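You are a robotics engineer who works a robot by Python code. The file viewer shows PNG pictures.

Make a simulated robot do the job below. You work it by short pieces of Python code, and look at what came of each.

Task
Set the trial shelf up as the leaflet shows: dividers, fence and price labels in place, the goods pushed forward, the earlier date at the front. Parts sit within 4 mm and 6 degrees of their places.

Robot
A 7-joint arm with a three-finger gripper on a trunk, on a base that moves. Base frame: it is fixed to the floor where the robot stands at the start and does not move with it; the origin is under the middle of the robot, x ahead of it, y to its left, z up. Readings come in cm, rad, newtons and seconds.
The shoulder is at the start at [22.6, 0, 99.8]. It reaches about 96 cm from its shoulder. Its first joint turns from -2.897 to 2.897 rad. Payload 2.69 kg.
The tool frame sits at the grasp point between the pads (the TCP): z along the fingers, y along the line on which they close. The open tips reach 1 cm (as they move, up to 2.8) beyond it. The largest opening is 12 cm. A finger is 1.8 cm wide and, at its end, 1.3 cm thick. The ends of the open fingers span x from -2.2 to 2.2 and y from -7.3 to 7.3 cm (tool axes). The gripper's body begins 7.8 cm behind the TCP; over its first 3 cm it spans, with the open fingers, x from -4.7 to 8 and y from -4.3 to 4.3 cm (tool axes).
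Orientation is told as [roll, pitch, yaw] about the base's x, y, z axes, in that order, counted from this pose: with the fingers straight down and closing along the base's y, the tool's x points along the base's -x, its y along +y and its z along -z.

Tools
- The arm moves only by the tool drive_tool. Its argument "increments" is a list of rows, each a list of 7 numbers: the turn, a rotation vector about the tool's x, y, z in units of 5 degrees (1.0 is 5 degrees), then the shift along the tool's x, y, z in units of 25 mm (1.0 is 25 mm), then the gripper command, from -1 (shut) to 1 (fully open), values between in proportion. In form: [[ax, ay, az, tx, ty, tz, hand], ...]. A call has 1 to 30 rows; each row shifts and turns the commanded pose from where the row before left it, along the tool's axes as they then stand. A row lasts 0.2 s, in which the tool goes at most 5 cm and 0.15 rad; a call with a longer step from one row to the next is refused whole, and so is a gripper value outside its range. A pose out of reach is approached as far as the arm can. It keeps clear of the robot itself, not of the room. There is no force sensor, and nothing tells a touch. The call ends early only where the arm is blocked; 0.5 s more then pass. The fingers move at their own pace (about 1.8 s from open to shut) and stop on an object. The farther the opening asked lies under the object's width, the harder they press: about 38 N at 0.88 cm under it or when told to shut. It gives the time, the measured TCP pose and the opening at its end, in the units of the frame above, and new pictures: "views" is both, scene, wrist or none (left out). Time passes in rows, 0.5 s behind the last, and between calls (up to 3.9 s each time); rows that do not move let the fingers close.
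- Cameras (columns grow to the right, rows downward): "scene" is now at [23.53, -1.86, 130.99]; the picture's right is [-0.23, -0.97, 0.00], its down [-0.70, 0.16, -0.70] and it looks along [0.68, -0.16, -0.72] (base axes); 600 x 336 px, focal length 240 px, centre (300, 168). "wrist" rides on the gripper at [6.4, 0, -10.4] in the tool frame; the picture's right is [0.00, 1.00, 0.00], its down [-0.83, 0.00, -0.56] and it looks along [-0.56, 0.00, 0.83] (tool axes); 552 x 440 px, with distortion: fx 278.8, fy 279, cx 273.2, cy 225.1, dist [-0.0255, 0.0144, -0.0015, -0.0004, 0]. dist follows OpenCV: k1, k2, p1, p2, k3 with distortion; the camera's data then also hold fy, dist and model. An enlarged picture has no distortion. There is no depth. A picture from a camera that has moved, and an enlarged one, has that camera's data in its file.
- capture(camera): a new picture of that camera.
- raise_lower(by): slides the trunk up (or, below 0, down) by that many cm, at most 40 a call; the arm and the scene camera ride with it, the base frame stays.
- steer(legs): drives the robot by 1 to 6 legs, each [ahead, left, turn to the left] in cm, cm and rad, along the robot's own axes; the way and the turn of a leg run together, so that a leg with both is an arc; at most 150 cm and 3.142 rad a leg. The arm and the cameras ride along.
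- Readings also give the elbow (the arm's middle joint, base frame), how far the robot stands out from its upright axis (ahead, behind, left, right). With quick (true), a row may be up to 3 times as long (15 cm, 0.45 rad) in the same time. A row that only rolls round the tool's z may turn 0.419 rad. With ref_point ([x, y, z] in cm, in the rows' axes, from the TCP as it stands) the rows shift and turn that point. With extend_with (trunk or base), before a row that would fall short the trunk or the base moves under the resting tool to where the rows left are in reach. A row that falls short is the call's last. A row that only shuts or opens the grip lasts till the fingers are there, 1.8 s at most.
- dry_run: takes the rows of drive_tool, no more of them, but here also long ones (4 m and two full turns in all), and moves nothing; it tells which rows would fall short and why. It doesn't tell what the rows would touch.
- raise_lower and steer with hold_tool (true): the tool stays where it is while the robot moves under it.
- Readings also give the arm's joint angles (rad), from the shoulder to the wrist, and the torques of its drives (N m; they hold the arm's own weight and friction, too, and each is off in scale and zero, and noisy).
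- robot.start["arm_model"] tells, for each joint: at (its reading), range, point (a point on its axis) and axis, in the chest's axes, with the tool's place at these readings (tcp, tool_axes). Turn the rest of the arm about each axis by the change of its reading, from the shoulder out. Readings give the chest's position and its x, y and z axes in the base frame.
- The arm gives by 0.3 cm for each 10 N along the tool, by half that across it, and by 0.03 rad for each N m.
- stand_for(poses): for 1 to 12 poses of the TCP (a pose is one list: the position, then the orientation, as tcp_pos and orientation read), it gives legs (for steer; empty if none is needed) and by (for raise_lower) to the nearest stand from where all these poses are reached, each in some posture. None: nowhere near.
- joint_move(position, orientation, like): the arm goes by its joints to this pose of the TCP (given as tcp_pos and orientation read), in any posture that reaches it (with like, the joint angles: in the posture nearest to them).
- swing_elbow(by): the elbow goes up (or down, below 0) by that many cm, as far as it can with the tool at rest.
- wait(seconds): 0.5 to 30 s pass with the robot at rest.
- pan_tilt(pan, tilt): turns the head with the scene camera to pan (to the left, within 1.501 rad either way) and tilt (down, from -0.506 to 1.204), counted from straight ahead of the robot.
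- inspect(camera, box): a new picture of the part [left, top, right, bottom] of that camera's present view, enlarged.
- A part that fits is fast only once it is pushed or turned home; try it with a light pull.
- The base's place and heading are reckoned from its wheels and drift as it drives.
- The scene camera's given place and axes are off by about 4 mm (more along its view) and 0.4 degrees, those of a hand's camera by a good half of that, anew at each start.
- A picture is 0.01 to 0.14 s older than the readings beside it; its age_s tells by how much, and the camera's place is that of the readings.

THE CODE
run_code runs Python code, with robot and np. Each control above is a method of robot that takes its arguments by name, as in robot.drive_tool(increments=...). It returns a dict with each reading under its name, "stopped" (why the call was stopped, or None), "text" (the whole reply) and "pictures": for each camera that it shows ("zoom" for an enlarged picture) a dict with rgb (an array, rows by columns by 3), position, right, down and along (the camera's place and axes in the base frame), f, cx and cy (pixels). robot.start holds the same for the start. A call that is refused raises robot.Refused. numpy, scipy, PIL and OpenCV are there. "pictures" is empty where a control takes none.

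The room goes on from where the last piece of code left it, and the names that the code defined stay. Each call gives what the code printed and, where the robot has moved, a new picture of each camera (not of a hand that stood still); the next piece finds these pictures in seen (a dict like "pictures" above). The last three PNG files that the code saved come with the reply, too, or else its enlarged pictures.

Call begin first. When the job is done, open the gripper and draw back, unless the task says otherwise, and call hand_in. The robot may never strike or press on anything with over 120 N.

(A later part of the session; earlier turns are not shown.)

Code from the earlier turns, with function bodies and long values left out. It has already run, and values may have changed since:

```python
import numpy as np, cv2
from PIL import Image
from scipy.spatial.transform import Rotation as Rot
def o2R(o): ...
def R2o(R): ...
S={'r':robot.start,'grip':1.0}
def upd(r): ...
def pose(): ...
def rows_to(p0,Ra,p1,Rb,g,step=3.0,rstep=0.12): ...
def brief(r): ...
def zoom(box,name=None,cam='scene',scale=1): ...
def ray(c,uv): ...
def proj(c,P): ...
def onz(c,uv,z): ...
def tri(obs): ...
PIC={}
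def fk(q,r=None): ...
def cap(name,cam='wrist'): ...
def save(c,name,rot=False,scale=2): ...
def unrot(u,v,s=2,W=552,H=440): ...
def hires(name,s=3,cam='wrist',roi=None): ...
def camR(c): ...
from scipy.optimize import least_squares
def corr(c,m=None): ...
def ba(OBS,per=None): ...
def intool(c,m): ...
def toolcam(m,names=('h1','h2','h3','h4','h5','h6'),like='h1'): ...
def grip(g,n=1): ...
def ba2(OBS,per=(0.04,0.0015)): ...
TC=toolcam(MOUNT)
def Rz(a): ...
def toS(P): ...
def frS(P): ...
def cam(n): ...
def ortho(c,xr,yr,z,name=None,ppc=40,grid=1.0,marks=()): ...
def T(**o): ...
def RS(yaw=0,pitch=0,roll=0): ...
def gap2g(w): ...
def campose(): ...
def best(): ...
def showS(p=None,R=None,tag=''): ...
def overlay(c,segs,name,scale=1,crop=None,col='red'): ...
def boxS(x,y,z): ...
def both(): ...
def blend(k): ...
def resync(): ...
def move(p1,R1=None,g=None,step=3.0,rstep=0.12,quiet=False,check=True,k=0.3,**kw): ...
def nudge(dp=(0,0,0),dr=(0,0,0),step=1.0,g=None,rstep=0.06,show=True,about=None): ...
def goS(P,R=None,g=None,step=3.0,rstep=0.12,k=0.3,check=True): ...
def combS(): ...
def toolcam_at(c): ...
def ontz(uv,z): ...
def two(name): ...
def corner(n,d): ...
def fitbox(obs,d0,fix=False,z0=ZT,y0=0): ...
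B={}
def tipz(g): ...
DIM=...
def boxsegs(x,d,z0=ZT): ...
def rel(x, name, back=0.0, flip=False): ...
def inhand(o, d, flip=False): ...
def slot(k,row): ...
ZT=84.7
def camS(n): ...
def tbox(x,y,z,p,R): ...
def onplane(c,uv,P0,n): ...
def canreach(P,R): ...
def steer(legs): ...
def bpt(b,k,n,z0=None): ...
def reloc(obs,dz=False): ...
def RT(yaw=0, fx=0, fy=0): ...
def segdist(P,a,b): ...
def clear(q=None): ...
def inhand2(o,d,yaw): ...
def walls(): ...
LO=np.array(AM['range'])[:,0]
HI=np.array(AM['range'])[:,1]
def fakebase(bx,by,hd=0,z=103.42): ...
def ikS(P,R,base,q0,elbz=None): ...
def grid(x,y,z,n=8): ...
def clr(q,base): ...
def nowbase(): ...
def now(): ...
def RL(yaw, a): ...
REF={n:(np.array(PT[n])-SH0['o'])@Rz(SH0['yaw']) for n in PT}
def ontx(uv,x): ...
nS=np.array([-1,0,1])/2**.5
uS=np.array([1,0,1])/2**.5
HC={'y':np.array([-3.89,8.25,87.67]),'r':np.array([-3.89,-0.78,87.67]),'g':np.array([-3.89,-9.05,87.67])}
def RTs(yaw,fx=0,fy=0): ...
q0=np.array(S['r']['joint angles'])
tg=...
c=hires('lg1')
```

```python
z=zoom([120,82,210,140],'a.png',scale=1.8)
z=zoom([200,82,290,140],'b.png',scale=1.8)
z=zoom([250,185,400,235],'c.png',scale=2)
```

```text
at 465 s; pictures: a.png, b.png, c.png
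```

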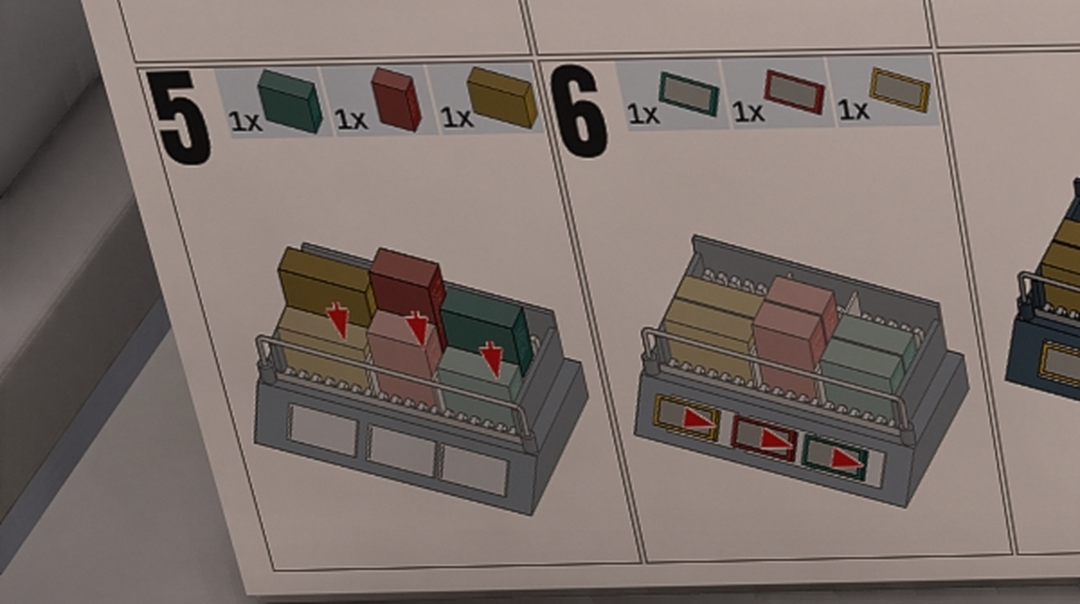

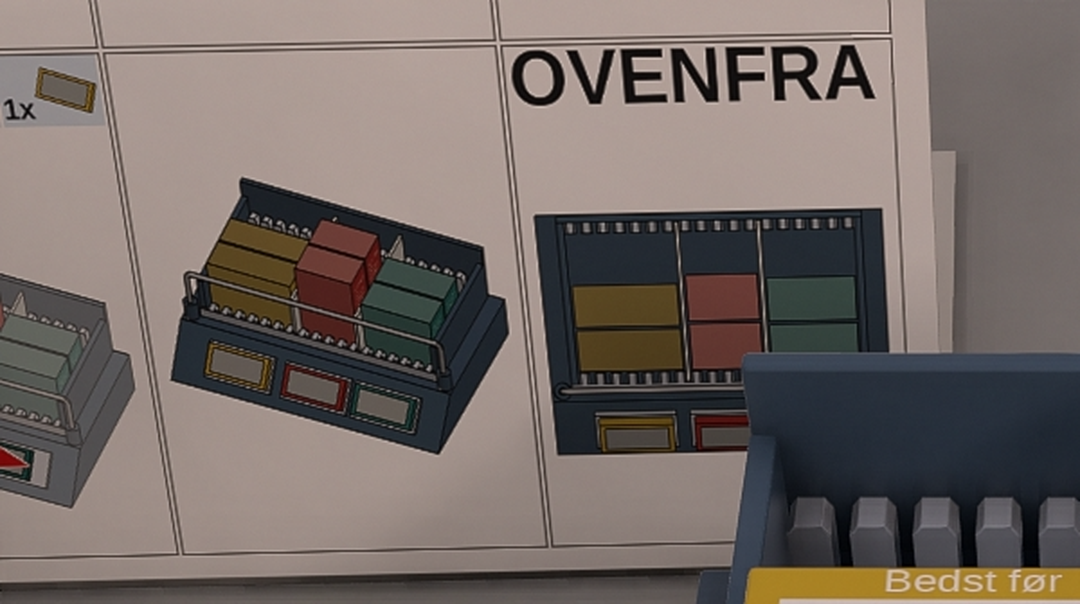

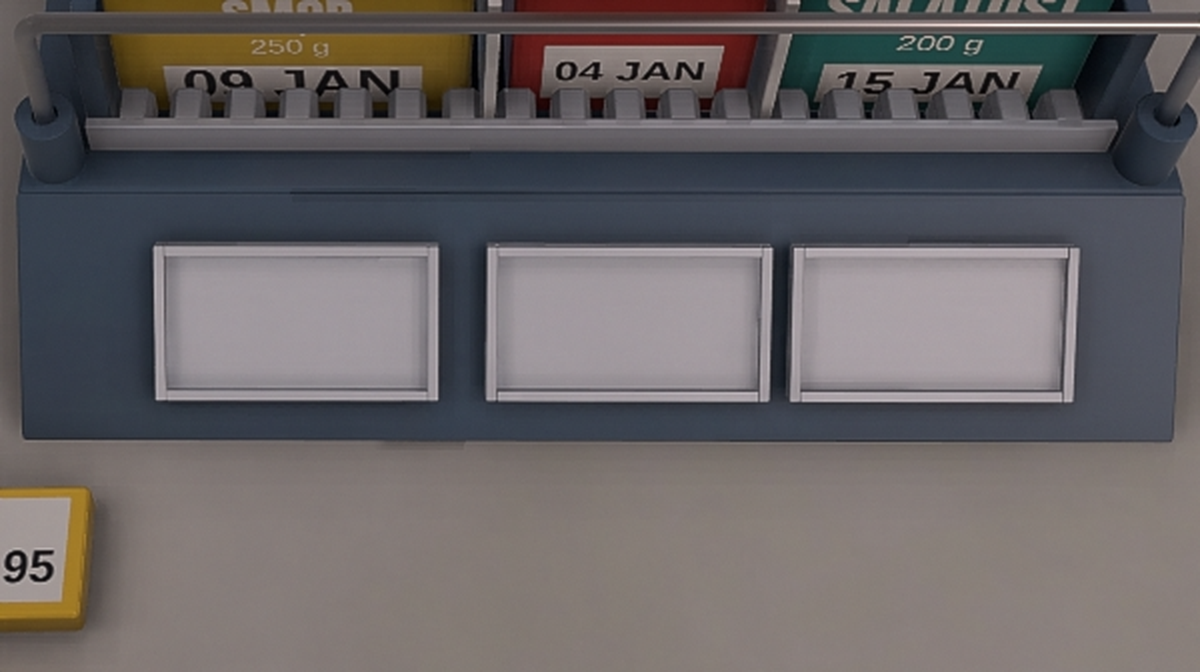

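```python
def crop(name,box,fn,s=3):
    Image.fromarray(PIC[name]['rgb']).crop(box).resize(((box[2]-box[0])*s,(box[3]-box[1])*s),Image.LANCZOS).save(fn)
x=fitbox({'lg1':{'BL':np.array([636,382])/0.7,'FL':np.array([547,381])/0.7,'FR':np.array([536,574])/0.7,'BR':np.array([643,575])/0.7}},DIM['l'],fix=True)
r=goS([x[0],x[1],91.0],RT(np.pi/2+x[2]))
c=hires('lg2',roi=[150,60,400,260]); save(c,'a.png',scale=1.5)
```

```text
fit [11.805 53.006  0.192] rms 1.3
 S [11.86 53.02 91.03] rpy(mrad) [   0.   -1. 1761.] gap 5.45
   q [-1.45  1.76  1.55  1.17  1.4   1.67  1.65] elbow [-21.  40. 111.] stop None
at 466 s; pictures: scene, wrist, a.png
```

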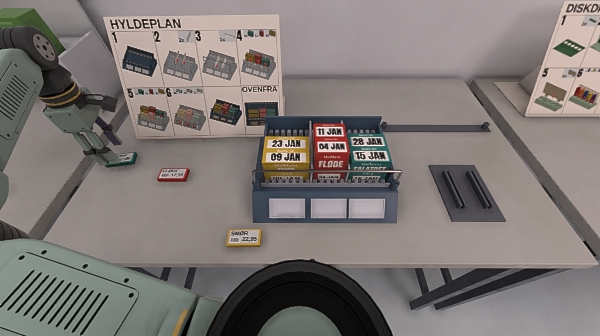

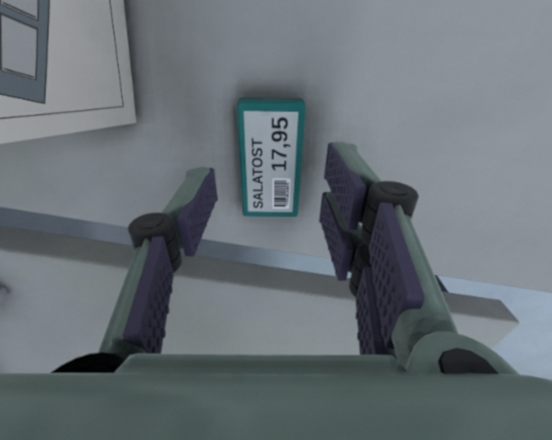

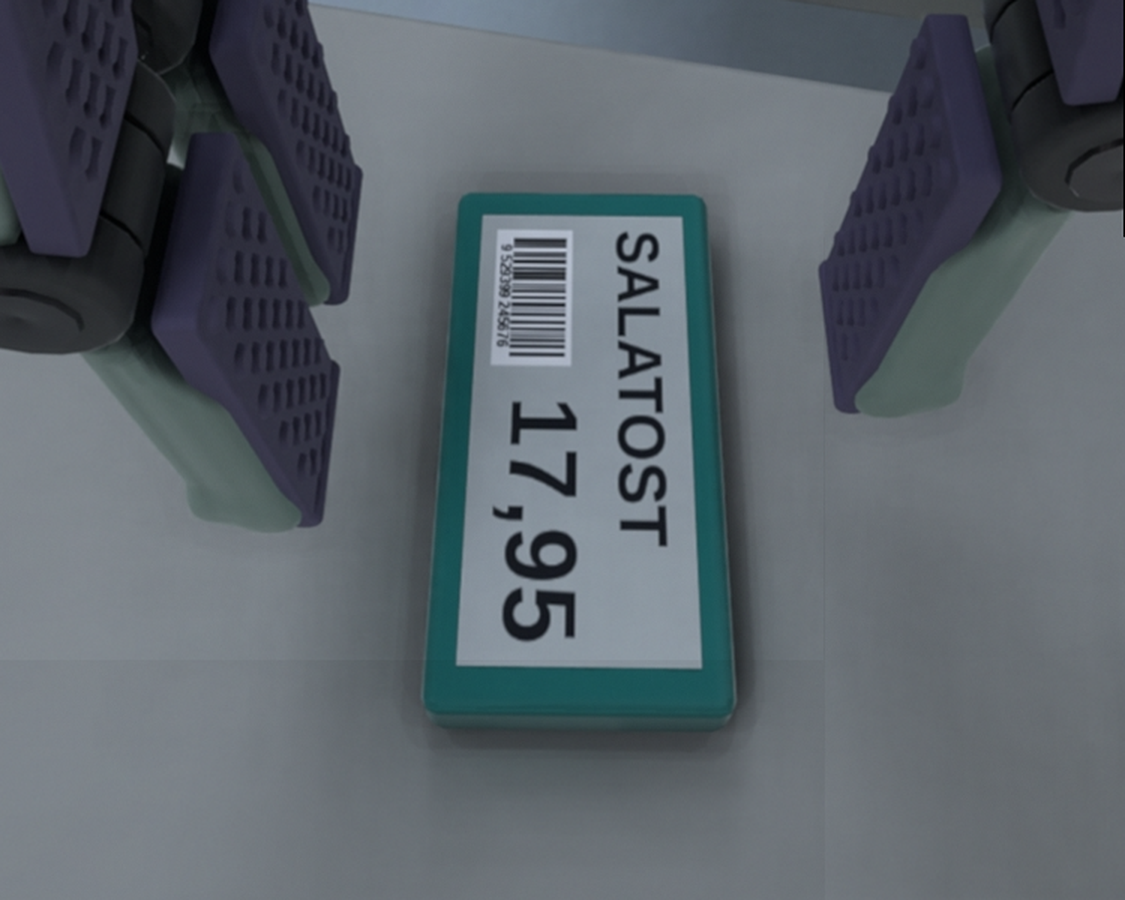

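```python
def sc(p,s): return (np.array(p,float)+0.5)/s-0.5
def subpix(name,uv,w=5):
    g=cv2.cvtColor(PIC[name]['rgb'],cv2.COLOR_RGB2GRAY)
    p=np.array([[uv]],np.float32);cv2.cornerSubPix(g,p,(w,w),(-1,-1),(3,40,0.01));return p[0,0].astype(float)
o1={k:subpix('lg1',sc(v,0.7)) for k,v in dict(FL=(555,390),BL=(627,391),BR=(631,559),FR=(547,558)).items()}
o2={k:subpix('lg2',sc(v,1.5)) for k,v in dict(FL=(483,214),BL=(682,216),BR=(702,668),FR=(456,665)).items()}
print(o1,o2)
for k in o1: print(k,T(lg1=o1[k],lg2=o2[k]))
x=fitbox({'lg1':o1,'lg2':o2},np.array([2.8,6,1.0]))
oo={k:sc(v,1.5) for k,v in dict(FL=(459,193),BL=(706,195),BR=(737,714),FR=(422,711)).items()}
x2=fitbox({'lg2':oo},np.array([3.55,6.9,x[5]]),fix=True)
for k in oo: print(k,toS(onz(cam('lg2'),oo[k],ZT+x[5])).round(2))
print(toolcam_at(cam('lg2'))[0], toS(toolcam_at(cam('lg2'))[0]))
```

```text
{'FL': array([793.251, 556.96 ]), 'BL': array([896.073, 559.017]), 'BR': array([901.291, 799.023]), 'FR': array([780.806, 796.137])} {'FL': array([321.433, 142.846]), 'BL': array([454.245, 144.199]), 'BR': array([467.37 , 445.248]), 'FR': array([303.719, 443.203])}
FL (array([ 9.78, 55.89, 85.54]), [[-0.1, 0.0], [0.1, -0.0]])
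BL (array([12.63, 56.41, 85.57]), [[0.6, 0.1], [-0.8, -0.1]])
BR (array([13.83, 50.56, 84.37]), [[1.1, 0.7], [-1.5, -0.9]])
FR (array([10.78, 50.02, 84.18]), [[-0.9, 0.5], [1.2, -0.6]])
fit [11.759 53.2    0.185  2.947  6.301  0.529] rms 1.1
fit [11.801 53.053  0.187] rms 6.3
FL [ 9.28 56.37 85.23]
BL [12.94 57.07 85.23]
BR [14.29 49.93 85.23]
FR [10.62 49.23 85.23]
[77.141 30.778 91.045] [11.839 52.963 91.045]
at 466 s; pictures: none, as the robot has not moved
```

```python
x2=fitbox({'lg2':oo},np.array([3.55,6.9,1.03]),fix=True)
B['lg']=x2
r=goS([x2[0],x2[1],89.5],RT(np.pi/2+x2[2]),g=gap2g(4.8),step=1.0)
r=nudge((0,0,-1.38),step=0.4)
c=hires('lg3',roi=[150,60,400,260]); save(c,'a.png',scale=1.2)
```

```text
fit [11.824 52.907  0.187] rms 2.2
 S [11.73 52.82 89.54] rpy(mrad) [   2.   -1. 1761.] gap 4.78
   q [-1.46  1.74  1.56  1.2   1.42  1.65  1.64] elbow [-22.  40. 110.] stop None
 S [11.71 52.96 88.11] rpy(mrad) [   2.   -3. 1760.] gap 4.78
     cmd [11.8  52.88 88.13] tq [-0.09, 33.3, -8.47, -0.71, -0.14, 0.03, -0.04]
at 468 s; pictures: scene, wrist, a.png
```

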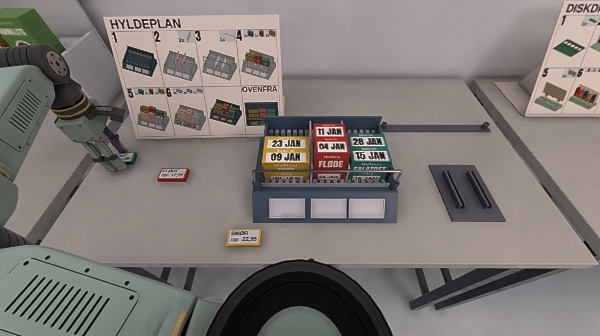

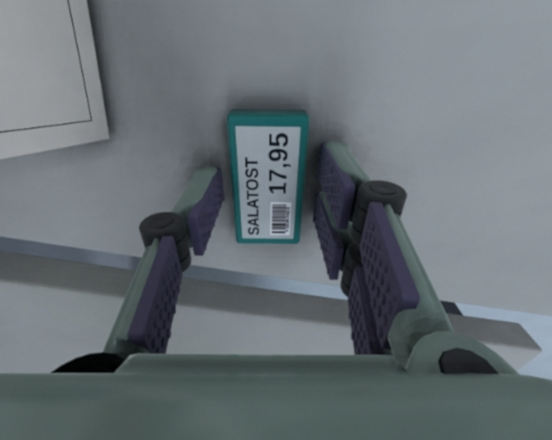

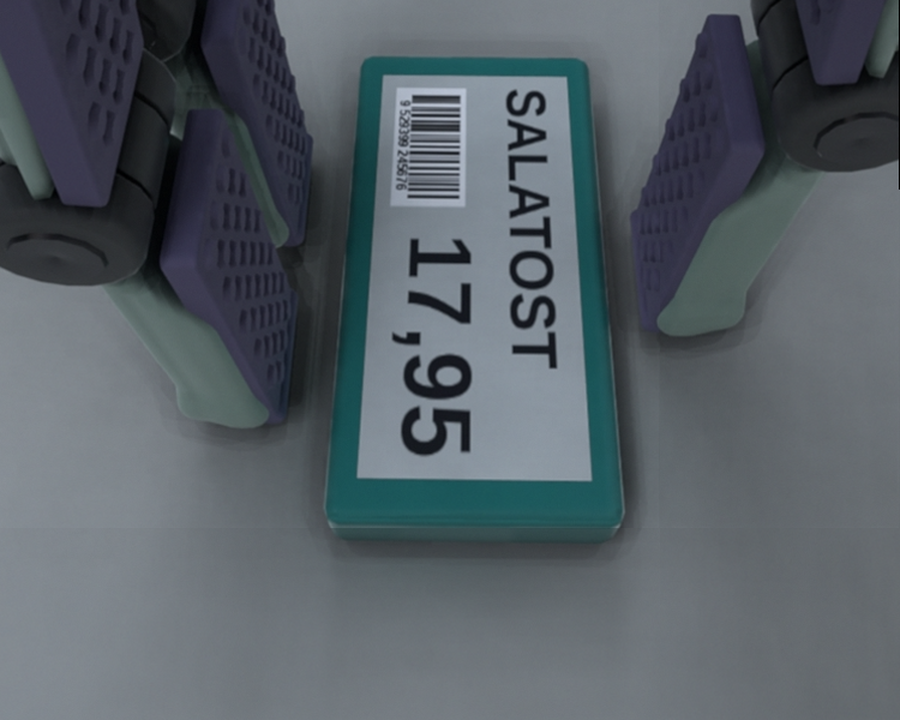

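```python
grip(gap2g(3.8)); grip(gap2g(2.7))
c=hires('lg4',roi=[150,60,400,260]); save(c,'a.png',scale=1.2)
z=zoom([90,140,150,180],'b.png',scale=1.5)
```

```text
t 468.6 tcp [77.05, 30.81, 88.12] o [0.0, -0.002, 1.68] gap 3.75 stop None elbow [42.21, 20.93, 109.03] q [-1.461, 1.726, 1.571, 1.201, 1.428, 1.627, 1.639]
t 469.4 tcp [77.05, 30.81, 88.12] o [0.0, -0.003, 1.683] gap 3.61 stop None elbow [42.6, 20.93, 109.08] q [-1.461, 1.726, 1.571, 1.201, 1.428, 1.627, 1.639]
at 469 s; pictures: scene, wrist, a.png, b.png
```

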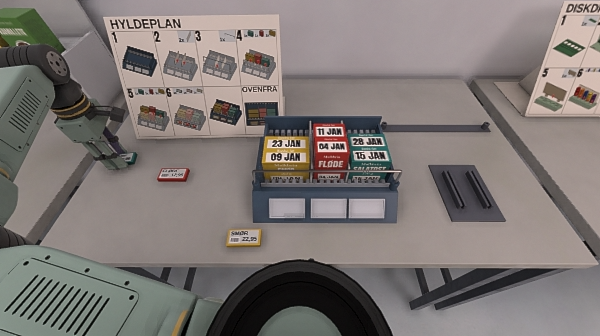

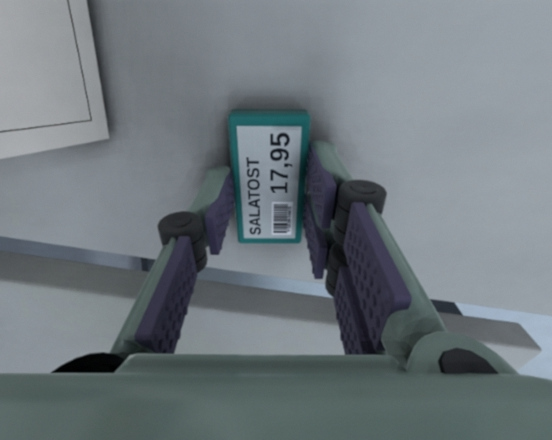

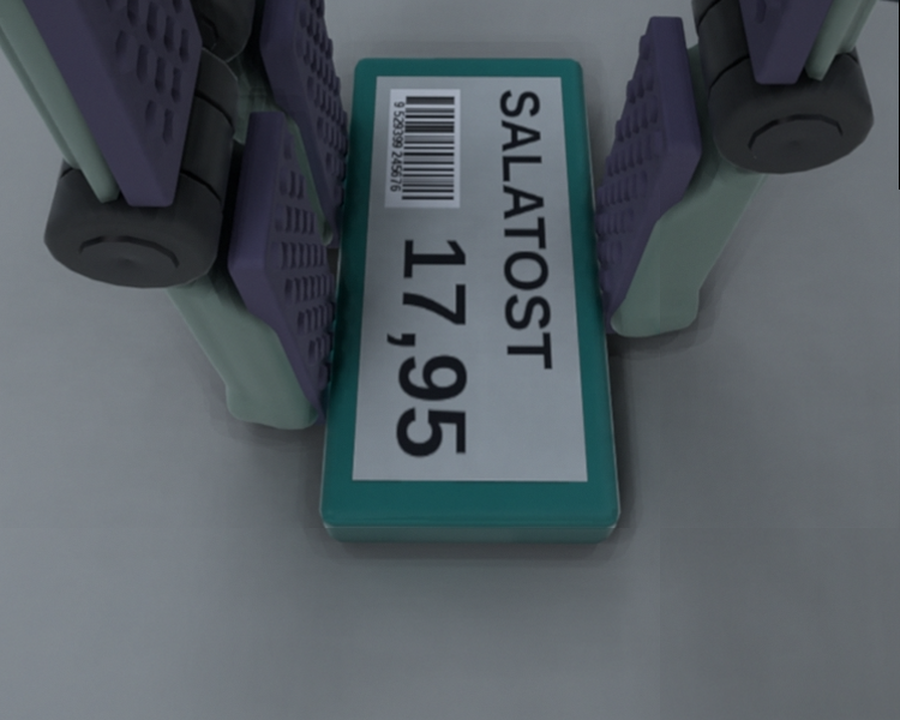

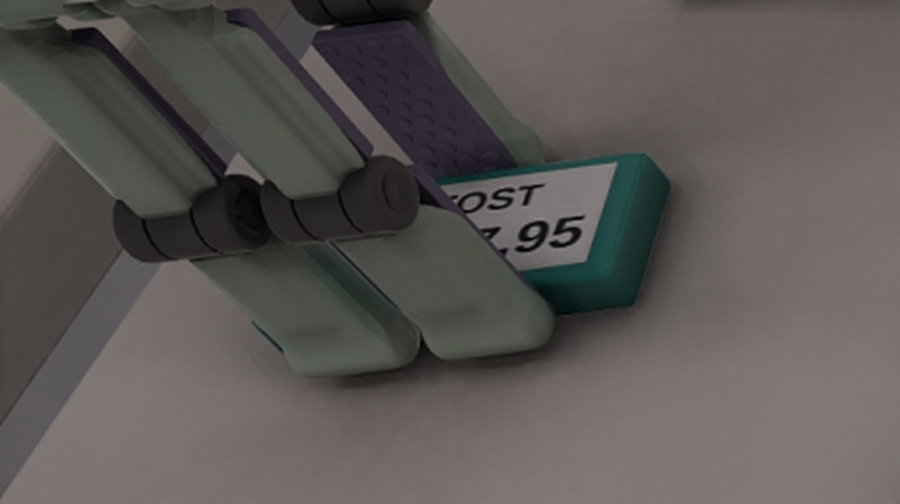

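```python
def tcam(name):
    c=PIC[name];d=dict(TC);d.update(f=c['f'],cx=c['cx'],cy=c['cy']);return d
def label_inhand(name,o,d,prior=0.02,quiet=False):
    # label frame: x up the text, y to the left, z out of the face; origin in the middle of the face
    Rb0=RTs(np.pi/2).T; c=tcam(name)
    def res(x):
        Rb=Rot.from_rotvec(x[3:]).as_matrix()@Rb0
        return np.concatenate([proj(c,Rb@corner(n,[d[0],d[1],0])+x[:3])[0]-uv for n,uv in o.items()]+[x[3:]/prior])
    s=least_squares(res,[0,0,2.4,0,0,0]);x=s.x
    print('face centre in tool',x[:3].round(2),'rot mrad',(x[3:]*1000).round(0),'rms',np.sqrt(np.mean(s.fun**2)).round(2))
    return x[:3],Rot.from_rotvec(x[3:]).as_matrix()@Rb0
o4={k:subpix('lg4',sc(v,1.2)) for k,v in dict(FL=(376,76),BL=(561,77),BR=(587,481),FR=(352,480)).items()}
P=np.array([toS(onz(cam('lg4'),uv,ZT+1.02)) for uv in o4.values()]);print(P.round(2))
w=(np.linalg.norm(P[0]-P[1])+np.linalg.norm(P[2]-P[3]))/2;l=(np.linalg.norm(P[0]-P[3])+np.linalg.norm(P[2]-P[1]))/2;print('panel',w,l,np.linalg.norm(P[0]-P[1]),np.linalg.norm(P[2]-P[3]))
oo4={k:sc(v,1.2) for k,v in dict(FL=(356,58),BL=(581,59),BR=(621,524),FR=(320,523)).items()}
P=np.array([toS(onz(cam('lg4'),uv,ZT+1.02)) for uv in oo4.values()]);print('outer',[np.linalg.norm(P[i]-P[(i+1)%4]).round(2) for i in range(4)])
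PAN=np.array([w,l])
label_inhand('lg4',o4,PAN); label_inhand('lg4',oo4,[3.55,6.9])
r=nudge((0,0,1.0),step=0.4)
r=nudge((0,0,4.0),step=1.0)
c=hires('lg5',roi=[150,60,400,260]); save(c,'a.png',scale=1.2)
o5={k:subpix('lg5',v) for k,v in o4.items()}; print(o4,o5); IH=label_inhand('lg5',o5,PAN)
```

```text
[[ 9.63 55.74 85.72]
 [12.45 56.3  85.72]
 [13.64 50.26 85.72]
 [10.81 49.71 85.72]]
panel 2.8768045809152323 6.150562376059531 2.8766682497139677 2.8769409121164964
outer [np.float64(3.57), np.float64(7.0), np.float64(3.6), np.float64(7.01)]
face centre in tool [-0.06 -0.01  2.39] rot mrad [ 1.  3. -2.] rms 0.07
face centre in tool [ 0.1  -0.01  2.21] rot mrad [ 1.  1. -4.] rms 0.4
 S [11.83 52.96 89.16] rpy(mrad) [   2.   -3. 1759.] gap 3.61
     cmd [11.8  52.88 89.13] tq [0.79, 33.79, -8.22, -1.86, -0.11, 0.1, 0.01]
 S [11.81 52.93 93.14] rpy(mrad) [   1.   -3. 1759.] gap 3.61
     cmd [11.8  52.88 93.13] tq [0.65, 33.13, -8.34, -2.11, -0.11, 0.13, 0.02]
{'FL': array([313.665,  63.277]), 'BL': array([466.684,  63.968]), 'BR': array([488.988, 400.682]), 'FR': array([293.281, 399.451])} {'FL': array([313.609,  63.334]), 'BL': array([466.648,  64.016]), 'BR': array([488.909, 400.677]), 'FR': array([293.211, 399.466])}
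face centre in tool [-0.06 -0.01  2.39] rot mrad [ 1.  3. -2.] rms 0.07
at 472 s; pictures: scene, wrist, a.png
```

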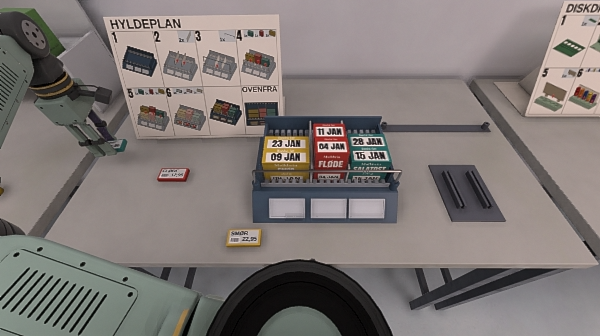

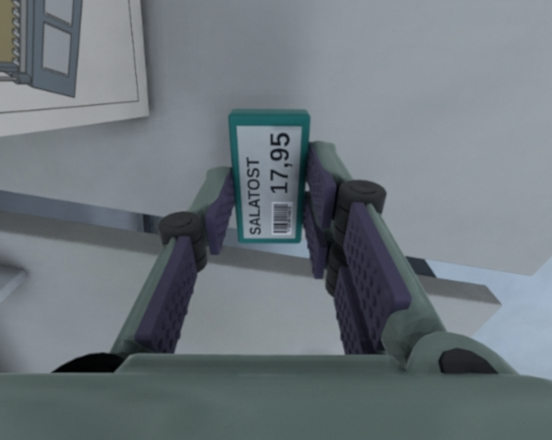

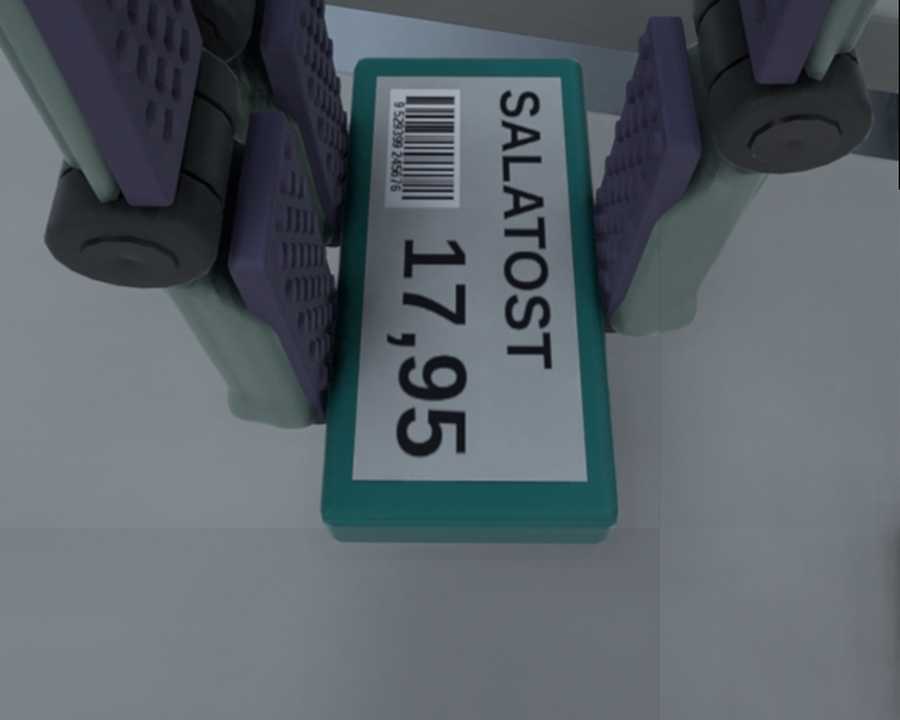

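```python
DIM['l']=np.array([3.6,7.0,1.0]); PAN=np.array([2.88,6.16])
r=goS([10,48,103],RT(np.pi/2))
r=goS([5,25,105],RT(np.pi/2))
print(r['text'])
a=upd(robot.pan_tilt(pan=1.5,tilt=0.7))['pictures']['scene']; save(a,'a.png',scale=1.5)
a=upd(robot.pan_tilt(pan=-1.5,tilt=0.7))['pictures']['scene']; save(a,'b.png',scale=1.5)
r=upd(robot.pan_tilt(pan=0,tilt=0.8))
```

```text
S [  9.88  48.21 102.99] rpy(mrad) [   5.   -4. 1573.] gap 3.61
   q [-1.5   1.92  1.41  1.25  1.28  1.83  1.75] elbow [-23.  39. 116.] stop None
 S [  5.16  25.04 105.07] rpy(mrad) [   1.   -1. 1573.] gap 3.61
   q [-1.59  1.96  1.14  1.92  1.04  1.81  1.09] elbow [-27.  38. 119.] stop None
clock: 474.8
tcp_pos: [68.26, 3.39, 105.1]
orientation: [0.002, 0.0, 1.496]
finger_gap: 3.61
joint angles: [-1.592, 1.958, 1.136, 1.925, 1.044, 1.808, 1.087]
joint torques: [-0.04, 20.03, -7.94, -4.0, -0.18, -0.01, 0.03]
elbow: [37.32, 18.99, 118.57]
joints allow a turn about the tool's z of: [1.92, 0.0]
trunk travel left (down, up): [-61.3, 0.0]
robot x, y, heading: [9.4, -11.39, -0.073]
stands out: [62.0, 30.6, 40.4, 30.6]
chest position: [22.33, -12.61, 103.57]
chest axes: [[0.997, -0.0768, 0.0], [0.0768, 0.997, -0.0001], [0.0, 0.0001, 1.0]]
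head pan, tilt: [0.0, 0.899]
at 482 s; pictures: scene, wrist, a.png, b.png
```

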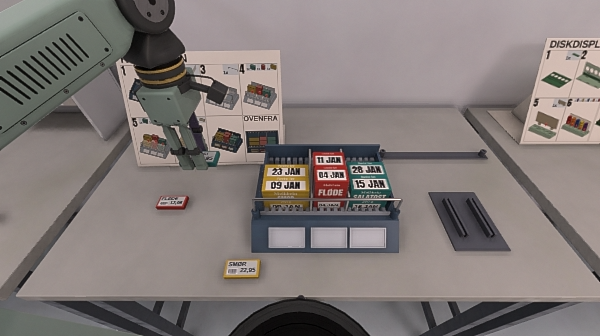

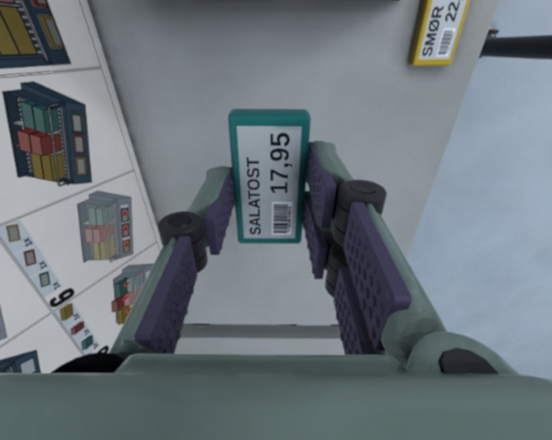

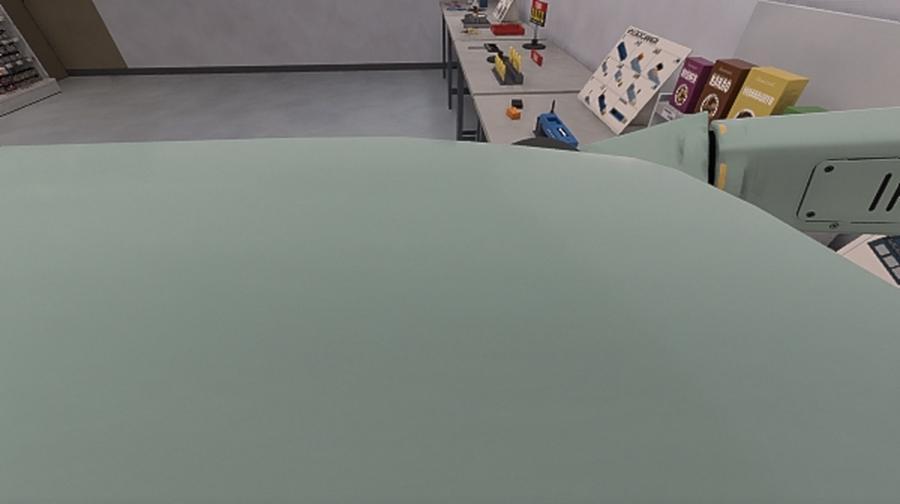

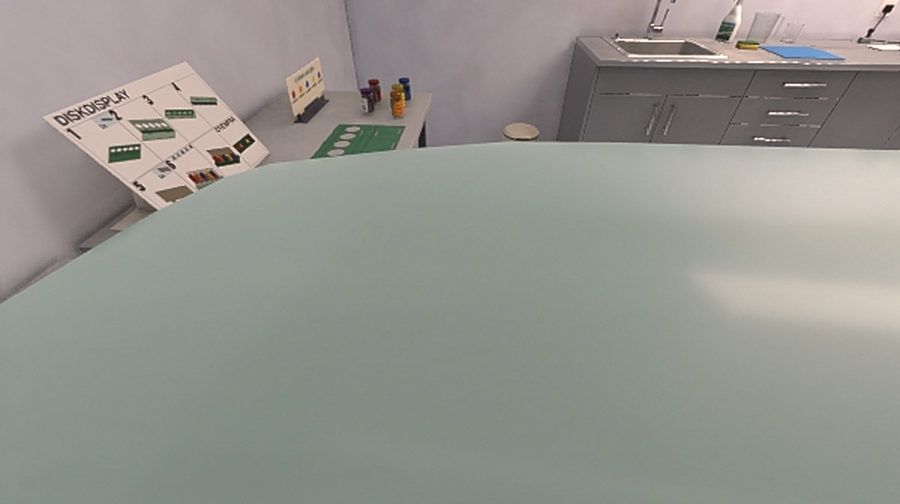

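```python
q0=np.array(S['r']['joint angles'])
for bx,by in [(-80,18),(-80,12),(-83,20)]:
    print('base',bx,by)
    for n,P,R in tg:
        if n=='pick g': continue
        q,e=ikS(np.array(P),R,fakebase(bx,by),q0,elbz=104)
        t,_,J=fk(q,fakebase(bx,by))
        print('  ',n,round(e,2),q.round(2),'margin',np.minimum(q-LO,HI-q).min().round(2),'elbow',J[3].round(0),'wrist',J[5].round(0))
```

```text
base -80 18
   pick y 0.0 [-0.9   1.57  1.35  1.87  1.51  1.78  0.6 ] margin 0.23 elbow [-32.  44. 104.] wrist [-10.  17. 112.]
   pick r 0.0 [-0.73  1.56  1.27  0.92  1.77  1.8   1.4 ] margin 0.2 elbow [-28.  39. 104.] wrist [  7.  37. 112.]
   ins y 0.0 [-0.87  1.58  1.49  2.29  2.28  1.51  0.15] margin 0.28 elbow [-31.  43. 104.] wrist [-23.   8. 106.]
   pre y 0.0 [-0.88  1.56  1.33  2.39  2.19  1.66  0.15] margin 0.17 elbow [-32.  43. 104.] wrist [-27.   8. 111.]
   ins r 0.0 [-0.59  1.58  1.49  2.18  2.31  1.62  0.03] margin 0.38 elbow [-26.  35. 104.] wrist [-23.  -1. 106.]
   pre r 0.0 [-0.58  1.57  1.35  2.28  2.23  1.79  0.02] margin 0.21 elbow [-25.  35. 104.] wrist [-27.  -1. 111.]
   ins g 0.0 [-0.35  1.58  1.5   2.02  2.32  1.69 -0.03] margin 0.32 elbow [-22.  27. 104.] wrist [-23.  -9. 106.]
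   pre g 0.0 [-0.32  1.57  1.37  2.12  2.27  1.86 -0.04] margin 0.15 elbow [-22.  26. 104.] wrist [-27.  -9. 111.]
base -80 12
   pick y 0.0 [-1.02  1.57  1.35  1.86  1.51  1.78  0.73] margin 0.23 elbow [-36.  41. 104.] wrist [-10.  17. 112.]
   pick r 0.0 [-0.72  1.55  1.19  0.75  1.87  1.81  1.58] margin 0.19 elbow [-28.  33. 104.] wrist [  7.  37. 112.]
   ins y 0.0 [-1.05  1.58  1.48  2.32  2.26  1.4   0.26] margin 0.24 elbow [-37.  42. 104.] wrist [-23.   8. 106.]
   pre y 0.0 [-1.08  1.56  1.32  2.43  2.15  1.55  0.26] margin 0.13 elbow [-37.  42. 104.] wrist [-27.   8. 111.]
   ins r 0.0 [-0.78  1.58  1.49  2.26  2.29  1.55  0.1 ] margin 0.31 elbow [-29.  35. 104.] wrist [-23.  -1. 106.]
   pre r 0.0 [-0.77  1.56  1.33  2.36  2.2   1.71  0.1 ] margin 0.2 elbow [-29.  35. 104.] wrist [-27.  -1. 111.]
   ins g 0.0 [-0.52  1.58  1.49  2.14  2.31  1.65  0.01] margin 0.36 elbow [-24.  27. 104.] wrist [-23.  -9. 106.]
   pre g 0.0 [-0.5   1.57  1.35  2.24  2.24  1.82  0.  ] margin 0.19 elbow [-24.  26. 104.] wrist [-27.  -9. 111.]
base -83 20
   pick y 0.0 [-0.81  1.57  1.36  1.75  1.54  1.78  0.62] margin 0.23 elbow [-33.  44. 104.] wrist [-10.  17. 112.]
   pick r 0.0 [-0.57  1.55  1.16  0.71  1.91  1.82  1.48] margin 0.19 elbow [-28.  37. 104.] wrist [  7.  37. 112.]
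   ins y 0.0 [-0.79  1.58  1.49  2.17  2.29  1.49  0.17] margin 0.39 elbow [-32.  43. 104.] wrist [-23.   8. 106.]
   pre y 0.0 [-0.8   1.57  1.35  2.29  2.21  1.65  0.17] margin 0.28 elbow [-33.  43. 104.] wrist [-27.   8. 111.]
   ins r 0.0 [-0.52  1.58  1.5   2.06  2.31  1.59  0.07] margin 0.42 elbow [-27.  35. 104.] wrist [-23.  -1. 106.]
   pre r 0.0 [-0.52  1.57  1.36  2.16  2.26  1.75  0.07] margin 0.25 elbow [-27.  35. 104.] wrist [-27.  -1. 111.]
   ins g 0.0 [-0.29  1.58  1.5   1.89  2.33  1.64  0.02] margin 0.37 elbow [-25.  27. 104.] wrist [-23.  -9. 106.]
   pre g 0.0 [-0.27  1.57  1.38  2.    2.29  1.81  0.02] margin 0.2 elbow [-25.  26. 104.] wrist [-27.  -9. 111.]
at 482 s; pictures: none, as the robot has not moved
```

```python
r=steer([[-14,6,0]])
r=steer([[-13.7,6.5,0]])
r=upd(robot.pan_tilt(pan=-0.2,tilt=0.65))
c=hires('s9',cam='scene',roi=[150,90,450,290]); save(c,'a.png',scale=1.4)
```

```text
stop None base [-66.2  11.2  -0. ] hd 0.007
 S [ -8.82  30.97 104.97] rpy(mrad) [  -0.    1. 1576.] gap 3.61
stop None base [-79.   17.5  -0. ] hd 0.01
 S [-22.24  37.26 105.11] rpy(mrad) [  -1.   -0. 1577.] gap 3.61
at 486 s; pictures: scene, wrist, a.png
```

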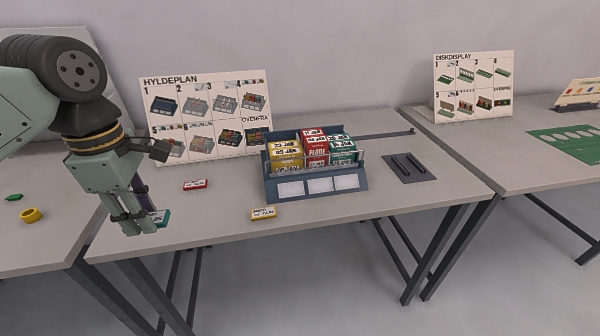

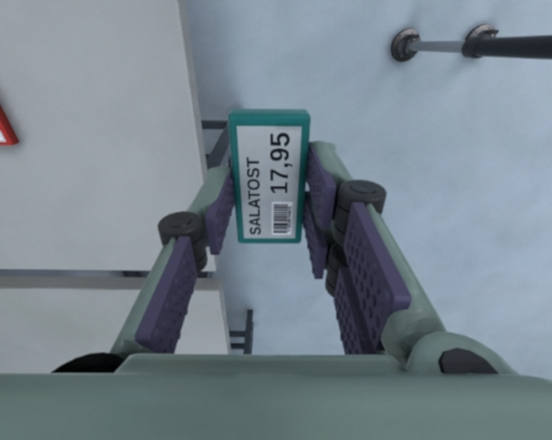

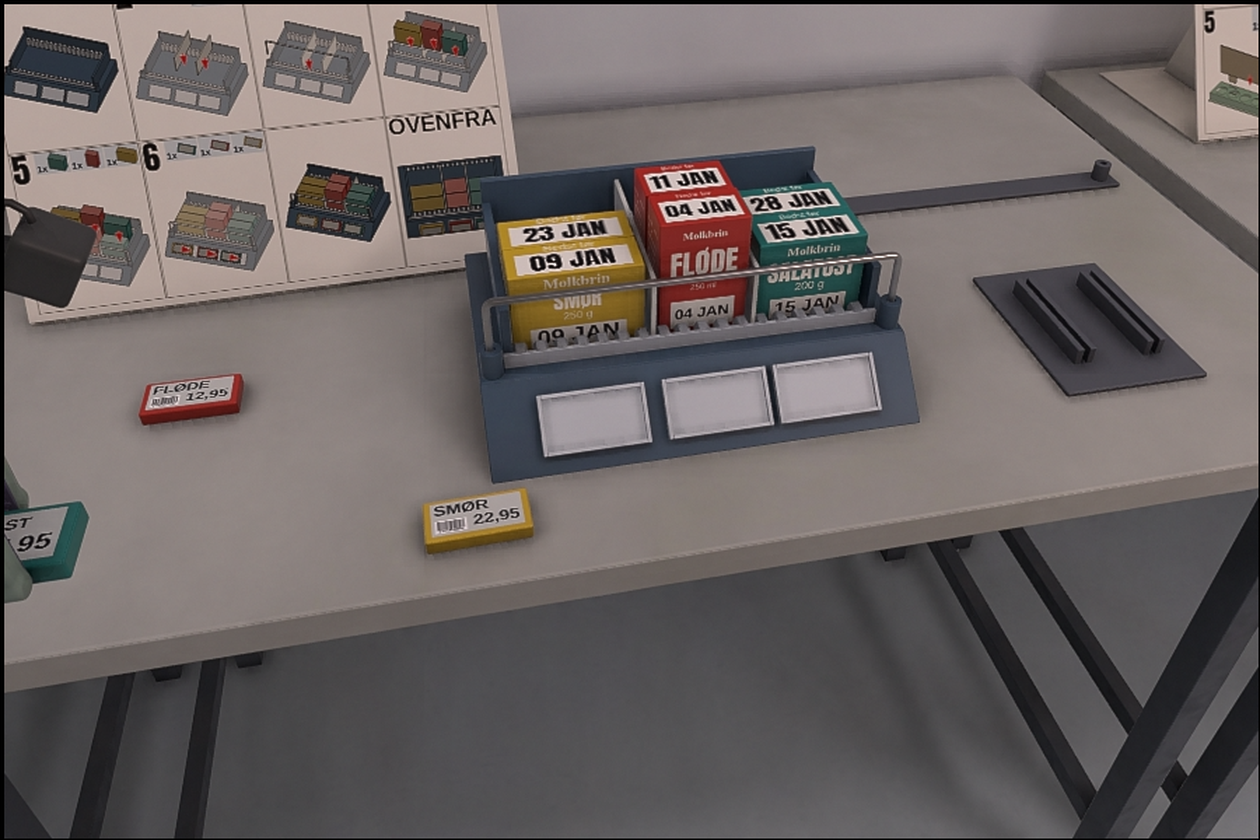

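```python
r=goS([-10,20,103],RT(np.pi/2,0.2))
r=goS([-12,0,100],RT(np.pi/2,0.55))
RI=lambda: RT(np.pi/2,np.pi/4)
r=goS(HC['g']+nS*12+[0,-3,0],RI())
c=hires('h1'); save(c,'a.png',scale=0.85)
```

```text
S [-10.01  19.88 102.93] rpy(mrad) [-202.   -2. 1571.] gap 3.61
   q [-1.1   1.95  1.22  1.9   1.25  1.63  0.68] elbow [-39.  45. 118.] stop None
 S [-12.14   0.07  99.95] rpy(mrad) [-553.    0. 1565.] gap 3.61
   q [-0.67  1.91  1.26  2.16  1.67  1.6   0.05] elbow [-28.  36. 116.] stop None
 S [-12.31 -11.86  96.03] rpy(mrad) [-784.   -3. 1573.] gap 3.61
   q [-0.28  1.91  1.5   2.11  2.    1.67 -0.26] elbow [-23.  24. 116.] stop None
at 492 s; pictures: scene, wrist, a.png
```

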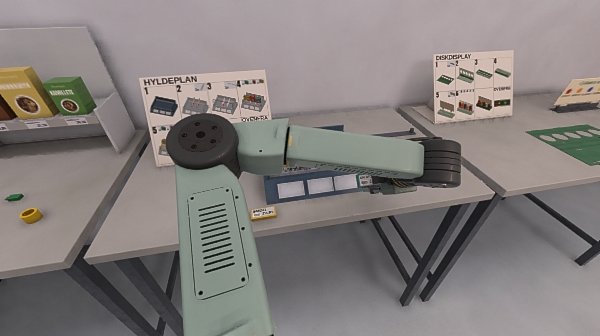

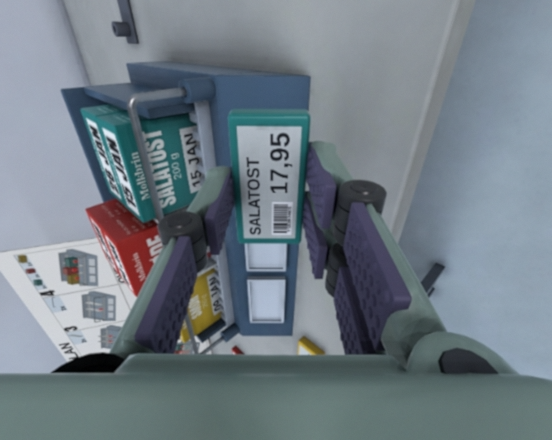

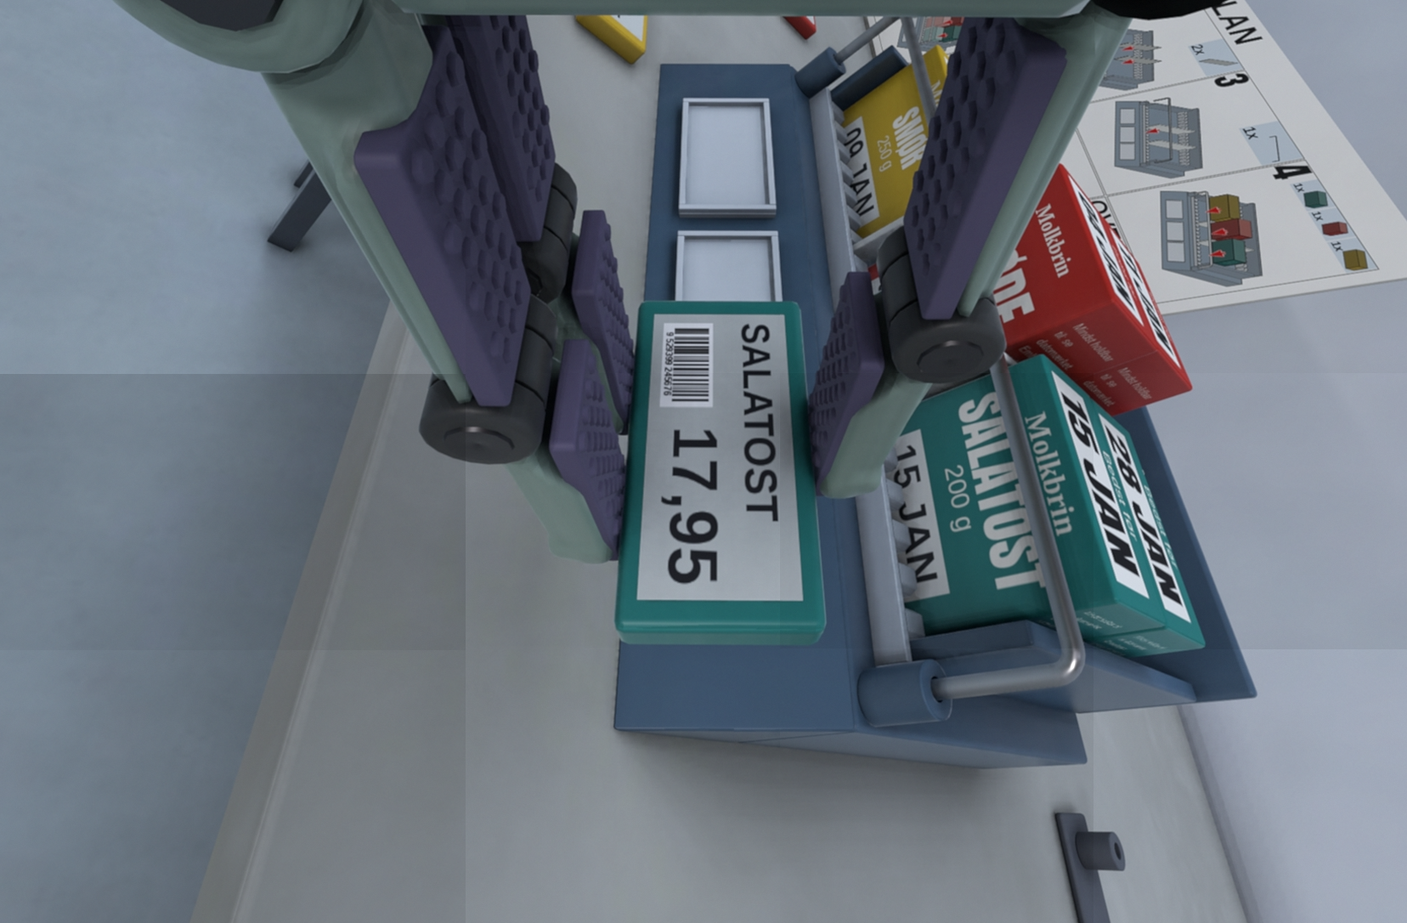

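```python
r=goS(HC['g']+nS*8+[0,-11,0],RI())
c=hires('h2',s=4,roi=[190,200,350,360]); save(c,'a.png',scale=1.5)
r=goS(HC['g']+nS*8+[0,8.3,0],RI())
c=hires('h3',s=4,roi=[190,0,350,130]); save(c,'b.png',scale=1.5)
```

```text
S [ -9.49 -20.    93.31] rpy(mrad) [-782.   -3. 1573.] gap 3.61
   q [-0.04  1.86  1.62  1.85  2.06  1.63 -0.24] elbow [-22.  16. 114.] stop None
 S [-9.71 -0.76 93.31] rpy(mrad) [-784.   -0. 1568.] gap 3.61
   q [-0.63  1.87  1.5   2.29  2.08  1.51 -0.16] elbow [-27.  35. 115.] stop None
at 495 s; pictures: scene, wrist, a.png, b.png
```

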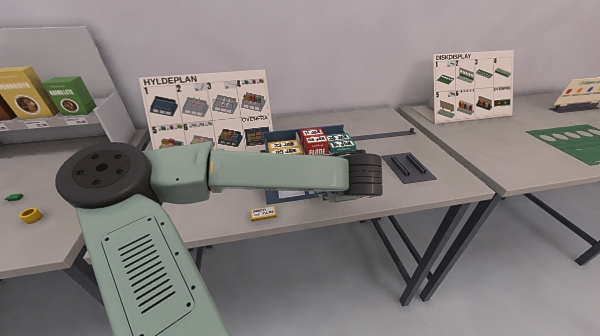

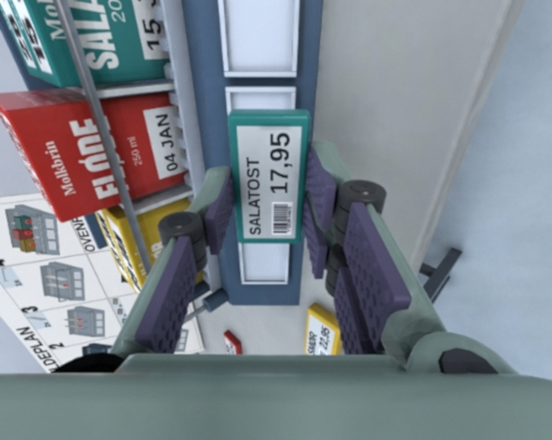

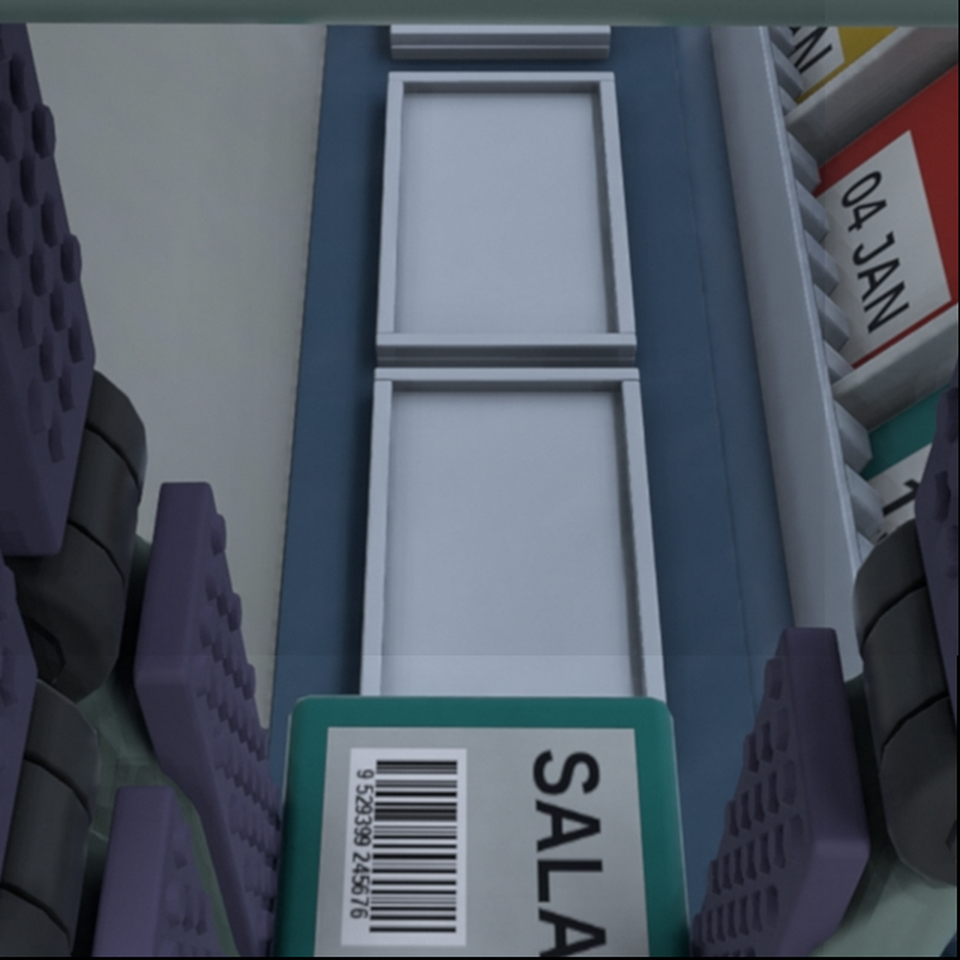

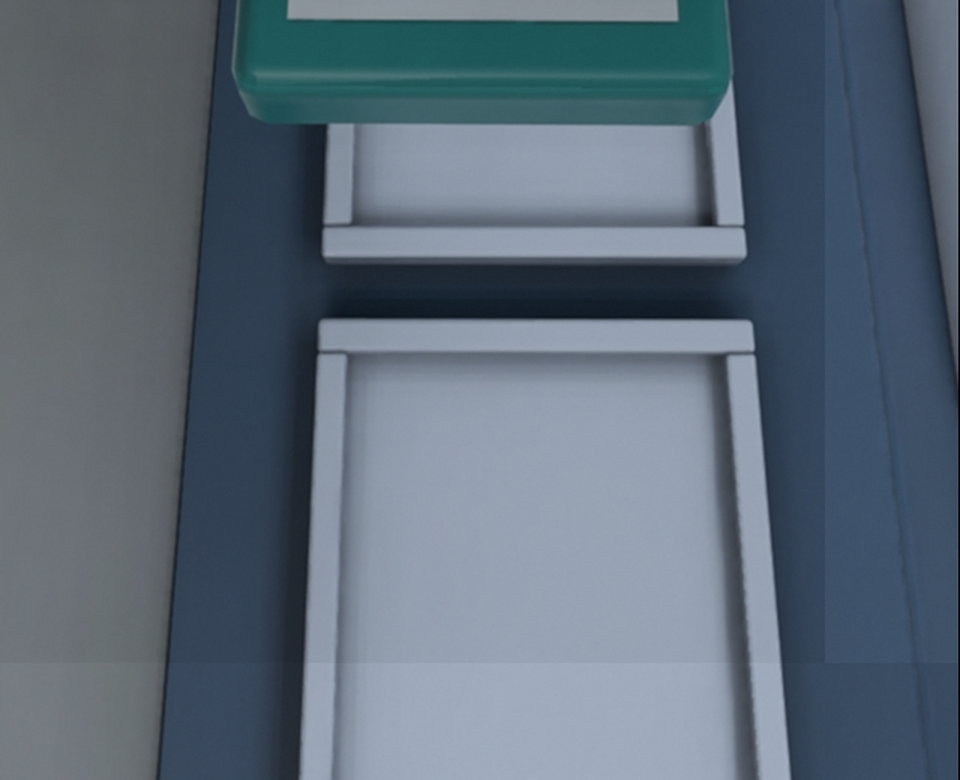

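```python
O2={k:sc(v,1.5) for k,v in {'2BL':(389,72),'2TL':(613,72),'2BR':(376,346),'2TR':(636,346),'2BLi':(403,81),'2TLi':(599,81),'2BRi':(394,334),'2TRi':(619,334),'3BL':(375,369),'3TL':(639,369),'3BLi':(392,380),'3TLi':(622,380)}.items()}
O3={k:sc(v,1.5) for k,v in {'2BR':(322,258),'2TR':(747,259),'2BRi':(352,225),'2TRi':(715,226),'3BL':(319,319),'3TL':(753,321),'3BLi':(347,353),'3TLi':(727,354)}.items()}
def uyn(P): P=np.array(P)-[-3.89,0,87.67]; return np.array([P@uS,P[...,1],P@nS]).T
for k in O3:
    P,e=T(h2=O2[k],h3=O3[k]); print(k,P,uyn(P).round(2),e, REF.get(k))
```

```text
2BR [ -1.31  -6.6  112.61] [19.46 -6.6  15.81] [[-222.1, -760.3], [2137.4, 2195.9]] [-5.421 -4.632 86.135]
2TR [  5.    -0.3  103.68] [17.61 -0.3   5.03] [[14.0, -299.3], [219.9, 459.0]] [-2.346 -4.577 89.115]
2BRi [ -1.1   -6.29 112.34] [19.42 -6.29 15.47] [[-209.1, -722.0], [1852.0, 1966.5]] None
2TRi [  4.3   -0.95 105.  ] [18.05 -0.95  6.46] [[-1.9, -329.4], [274.3, 519.9]] None
3BL [ -1.    -5.97 111.93] [19.2  -5.97 15.11] [[-175.0, -697.2], [1631.5, 1705.0]] [-5.421 -5.23  86.201]
3TL [  5.61   0.74 101.85] [16.74  0.74  3.31] [[30.0, -266.3], [171.8, 396.5]] [-2.347 -5.174 89.122]
3BLi [ -0.33  -4.66 110.59] [18.72 -4.66 13.69] [[-114.8, -589.1], [1065.7, 1193.1]] None
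3TLi [  5.54   1.27 101.31] [16.31  1.27  2.98] [[33.8, -259.2], [165.4, 383.3]] None
at 495 s; pictures: none, as the robot has not moved
```

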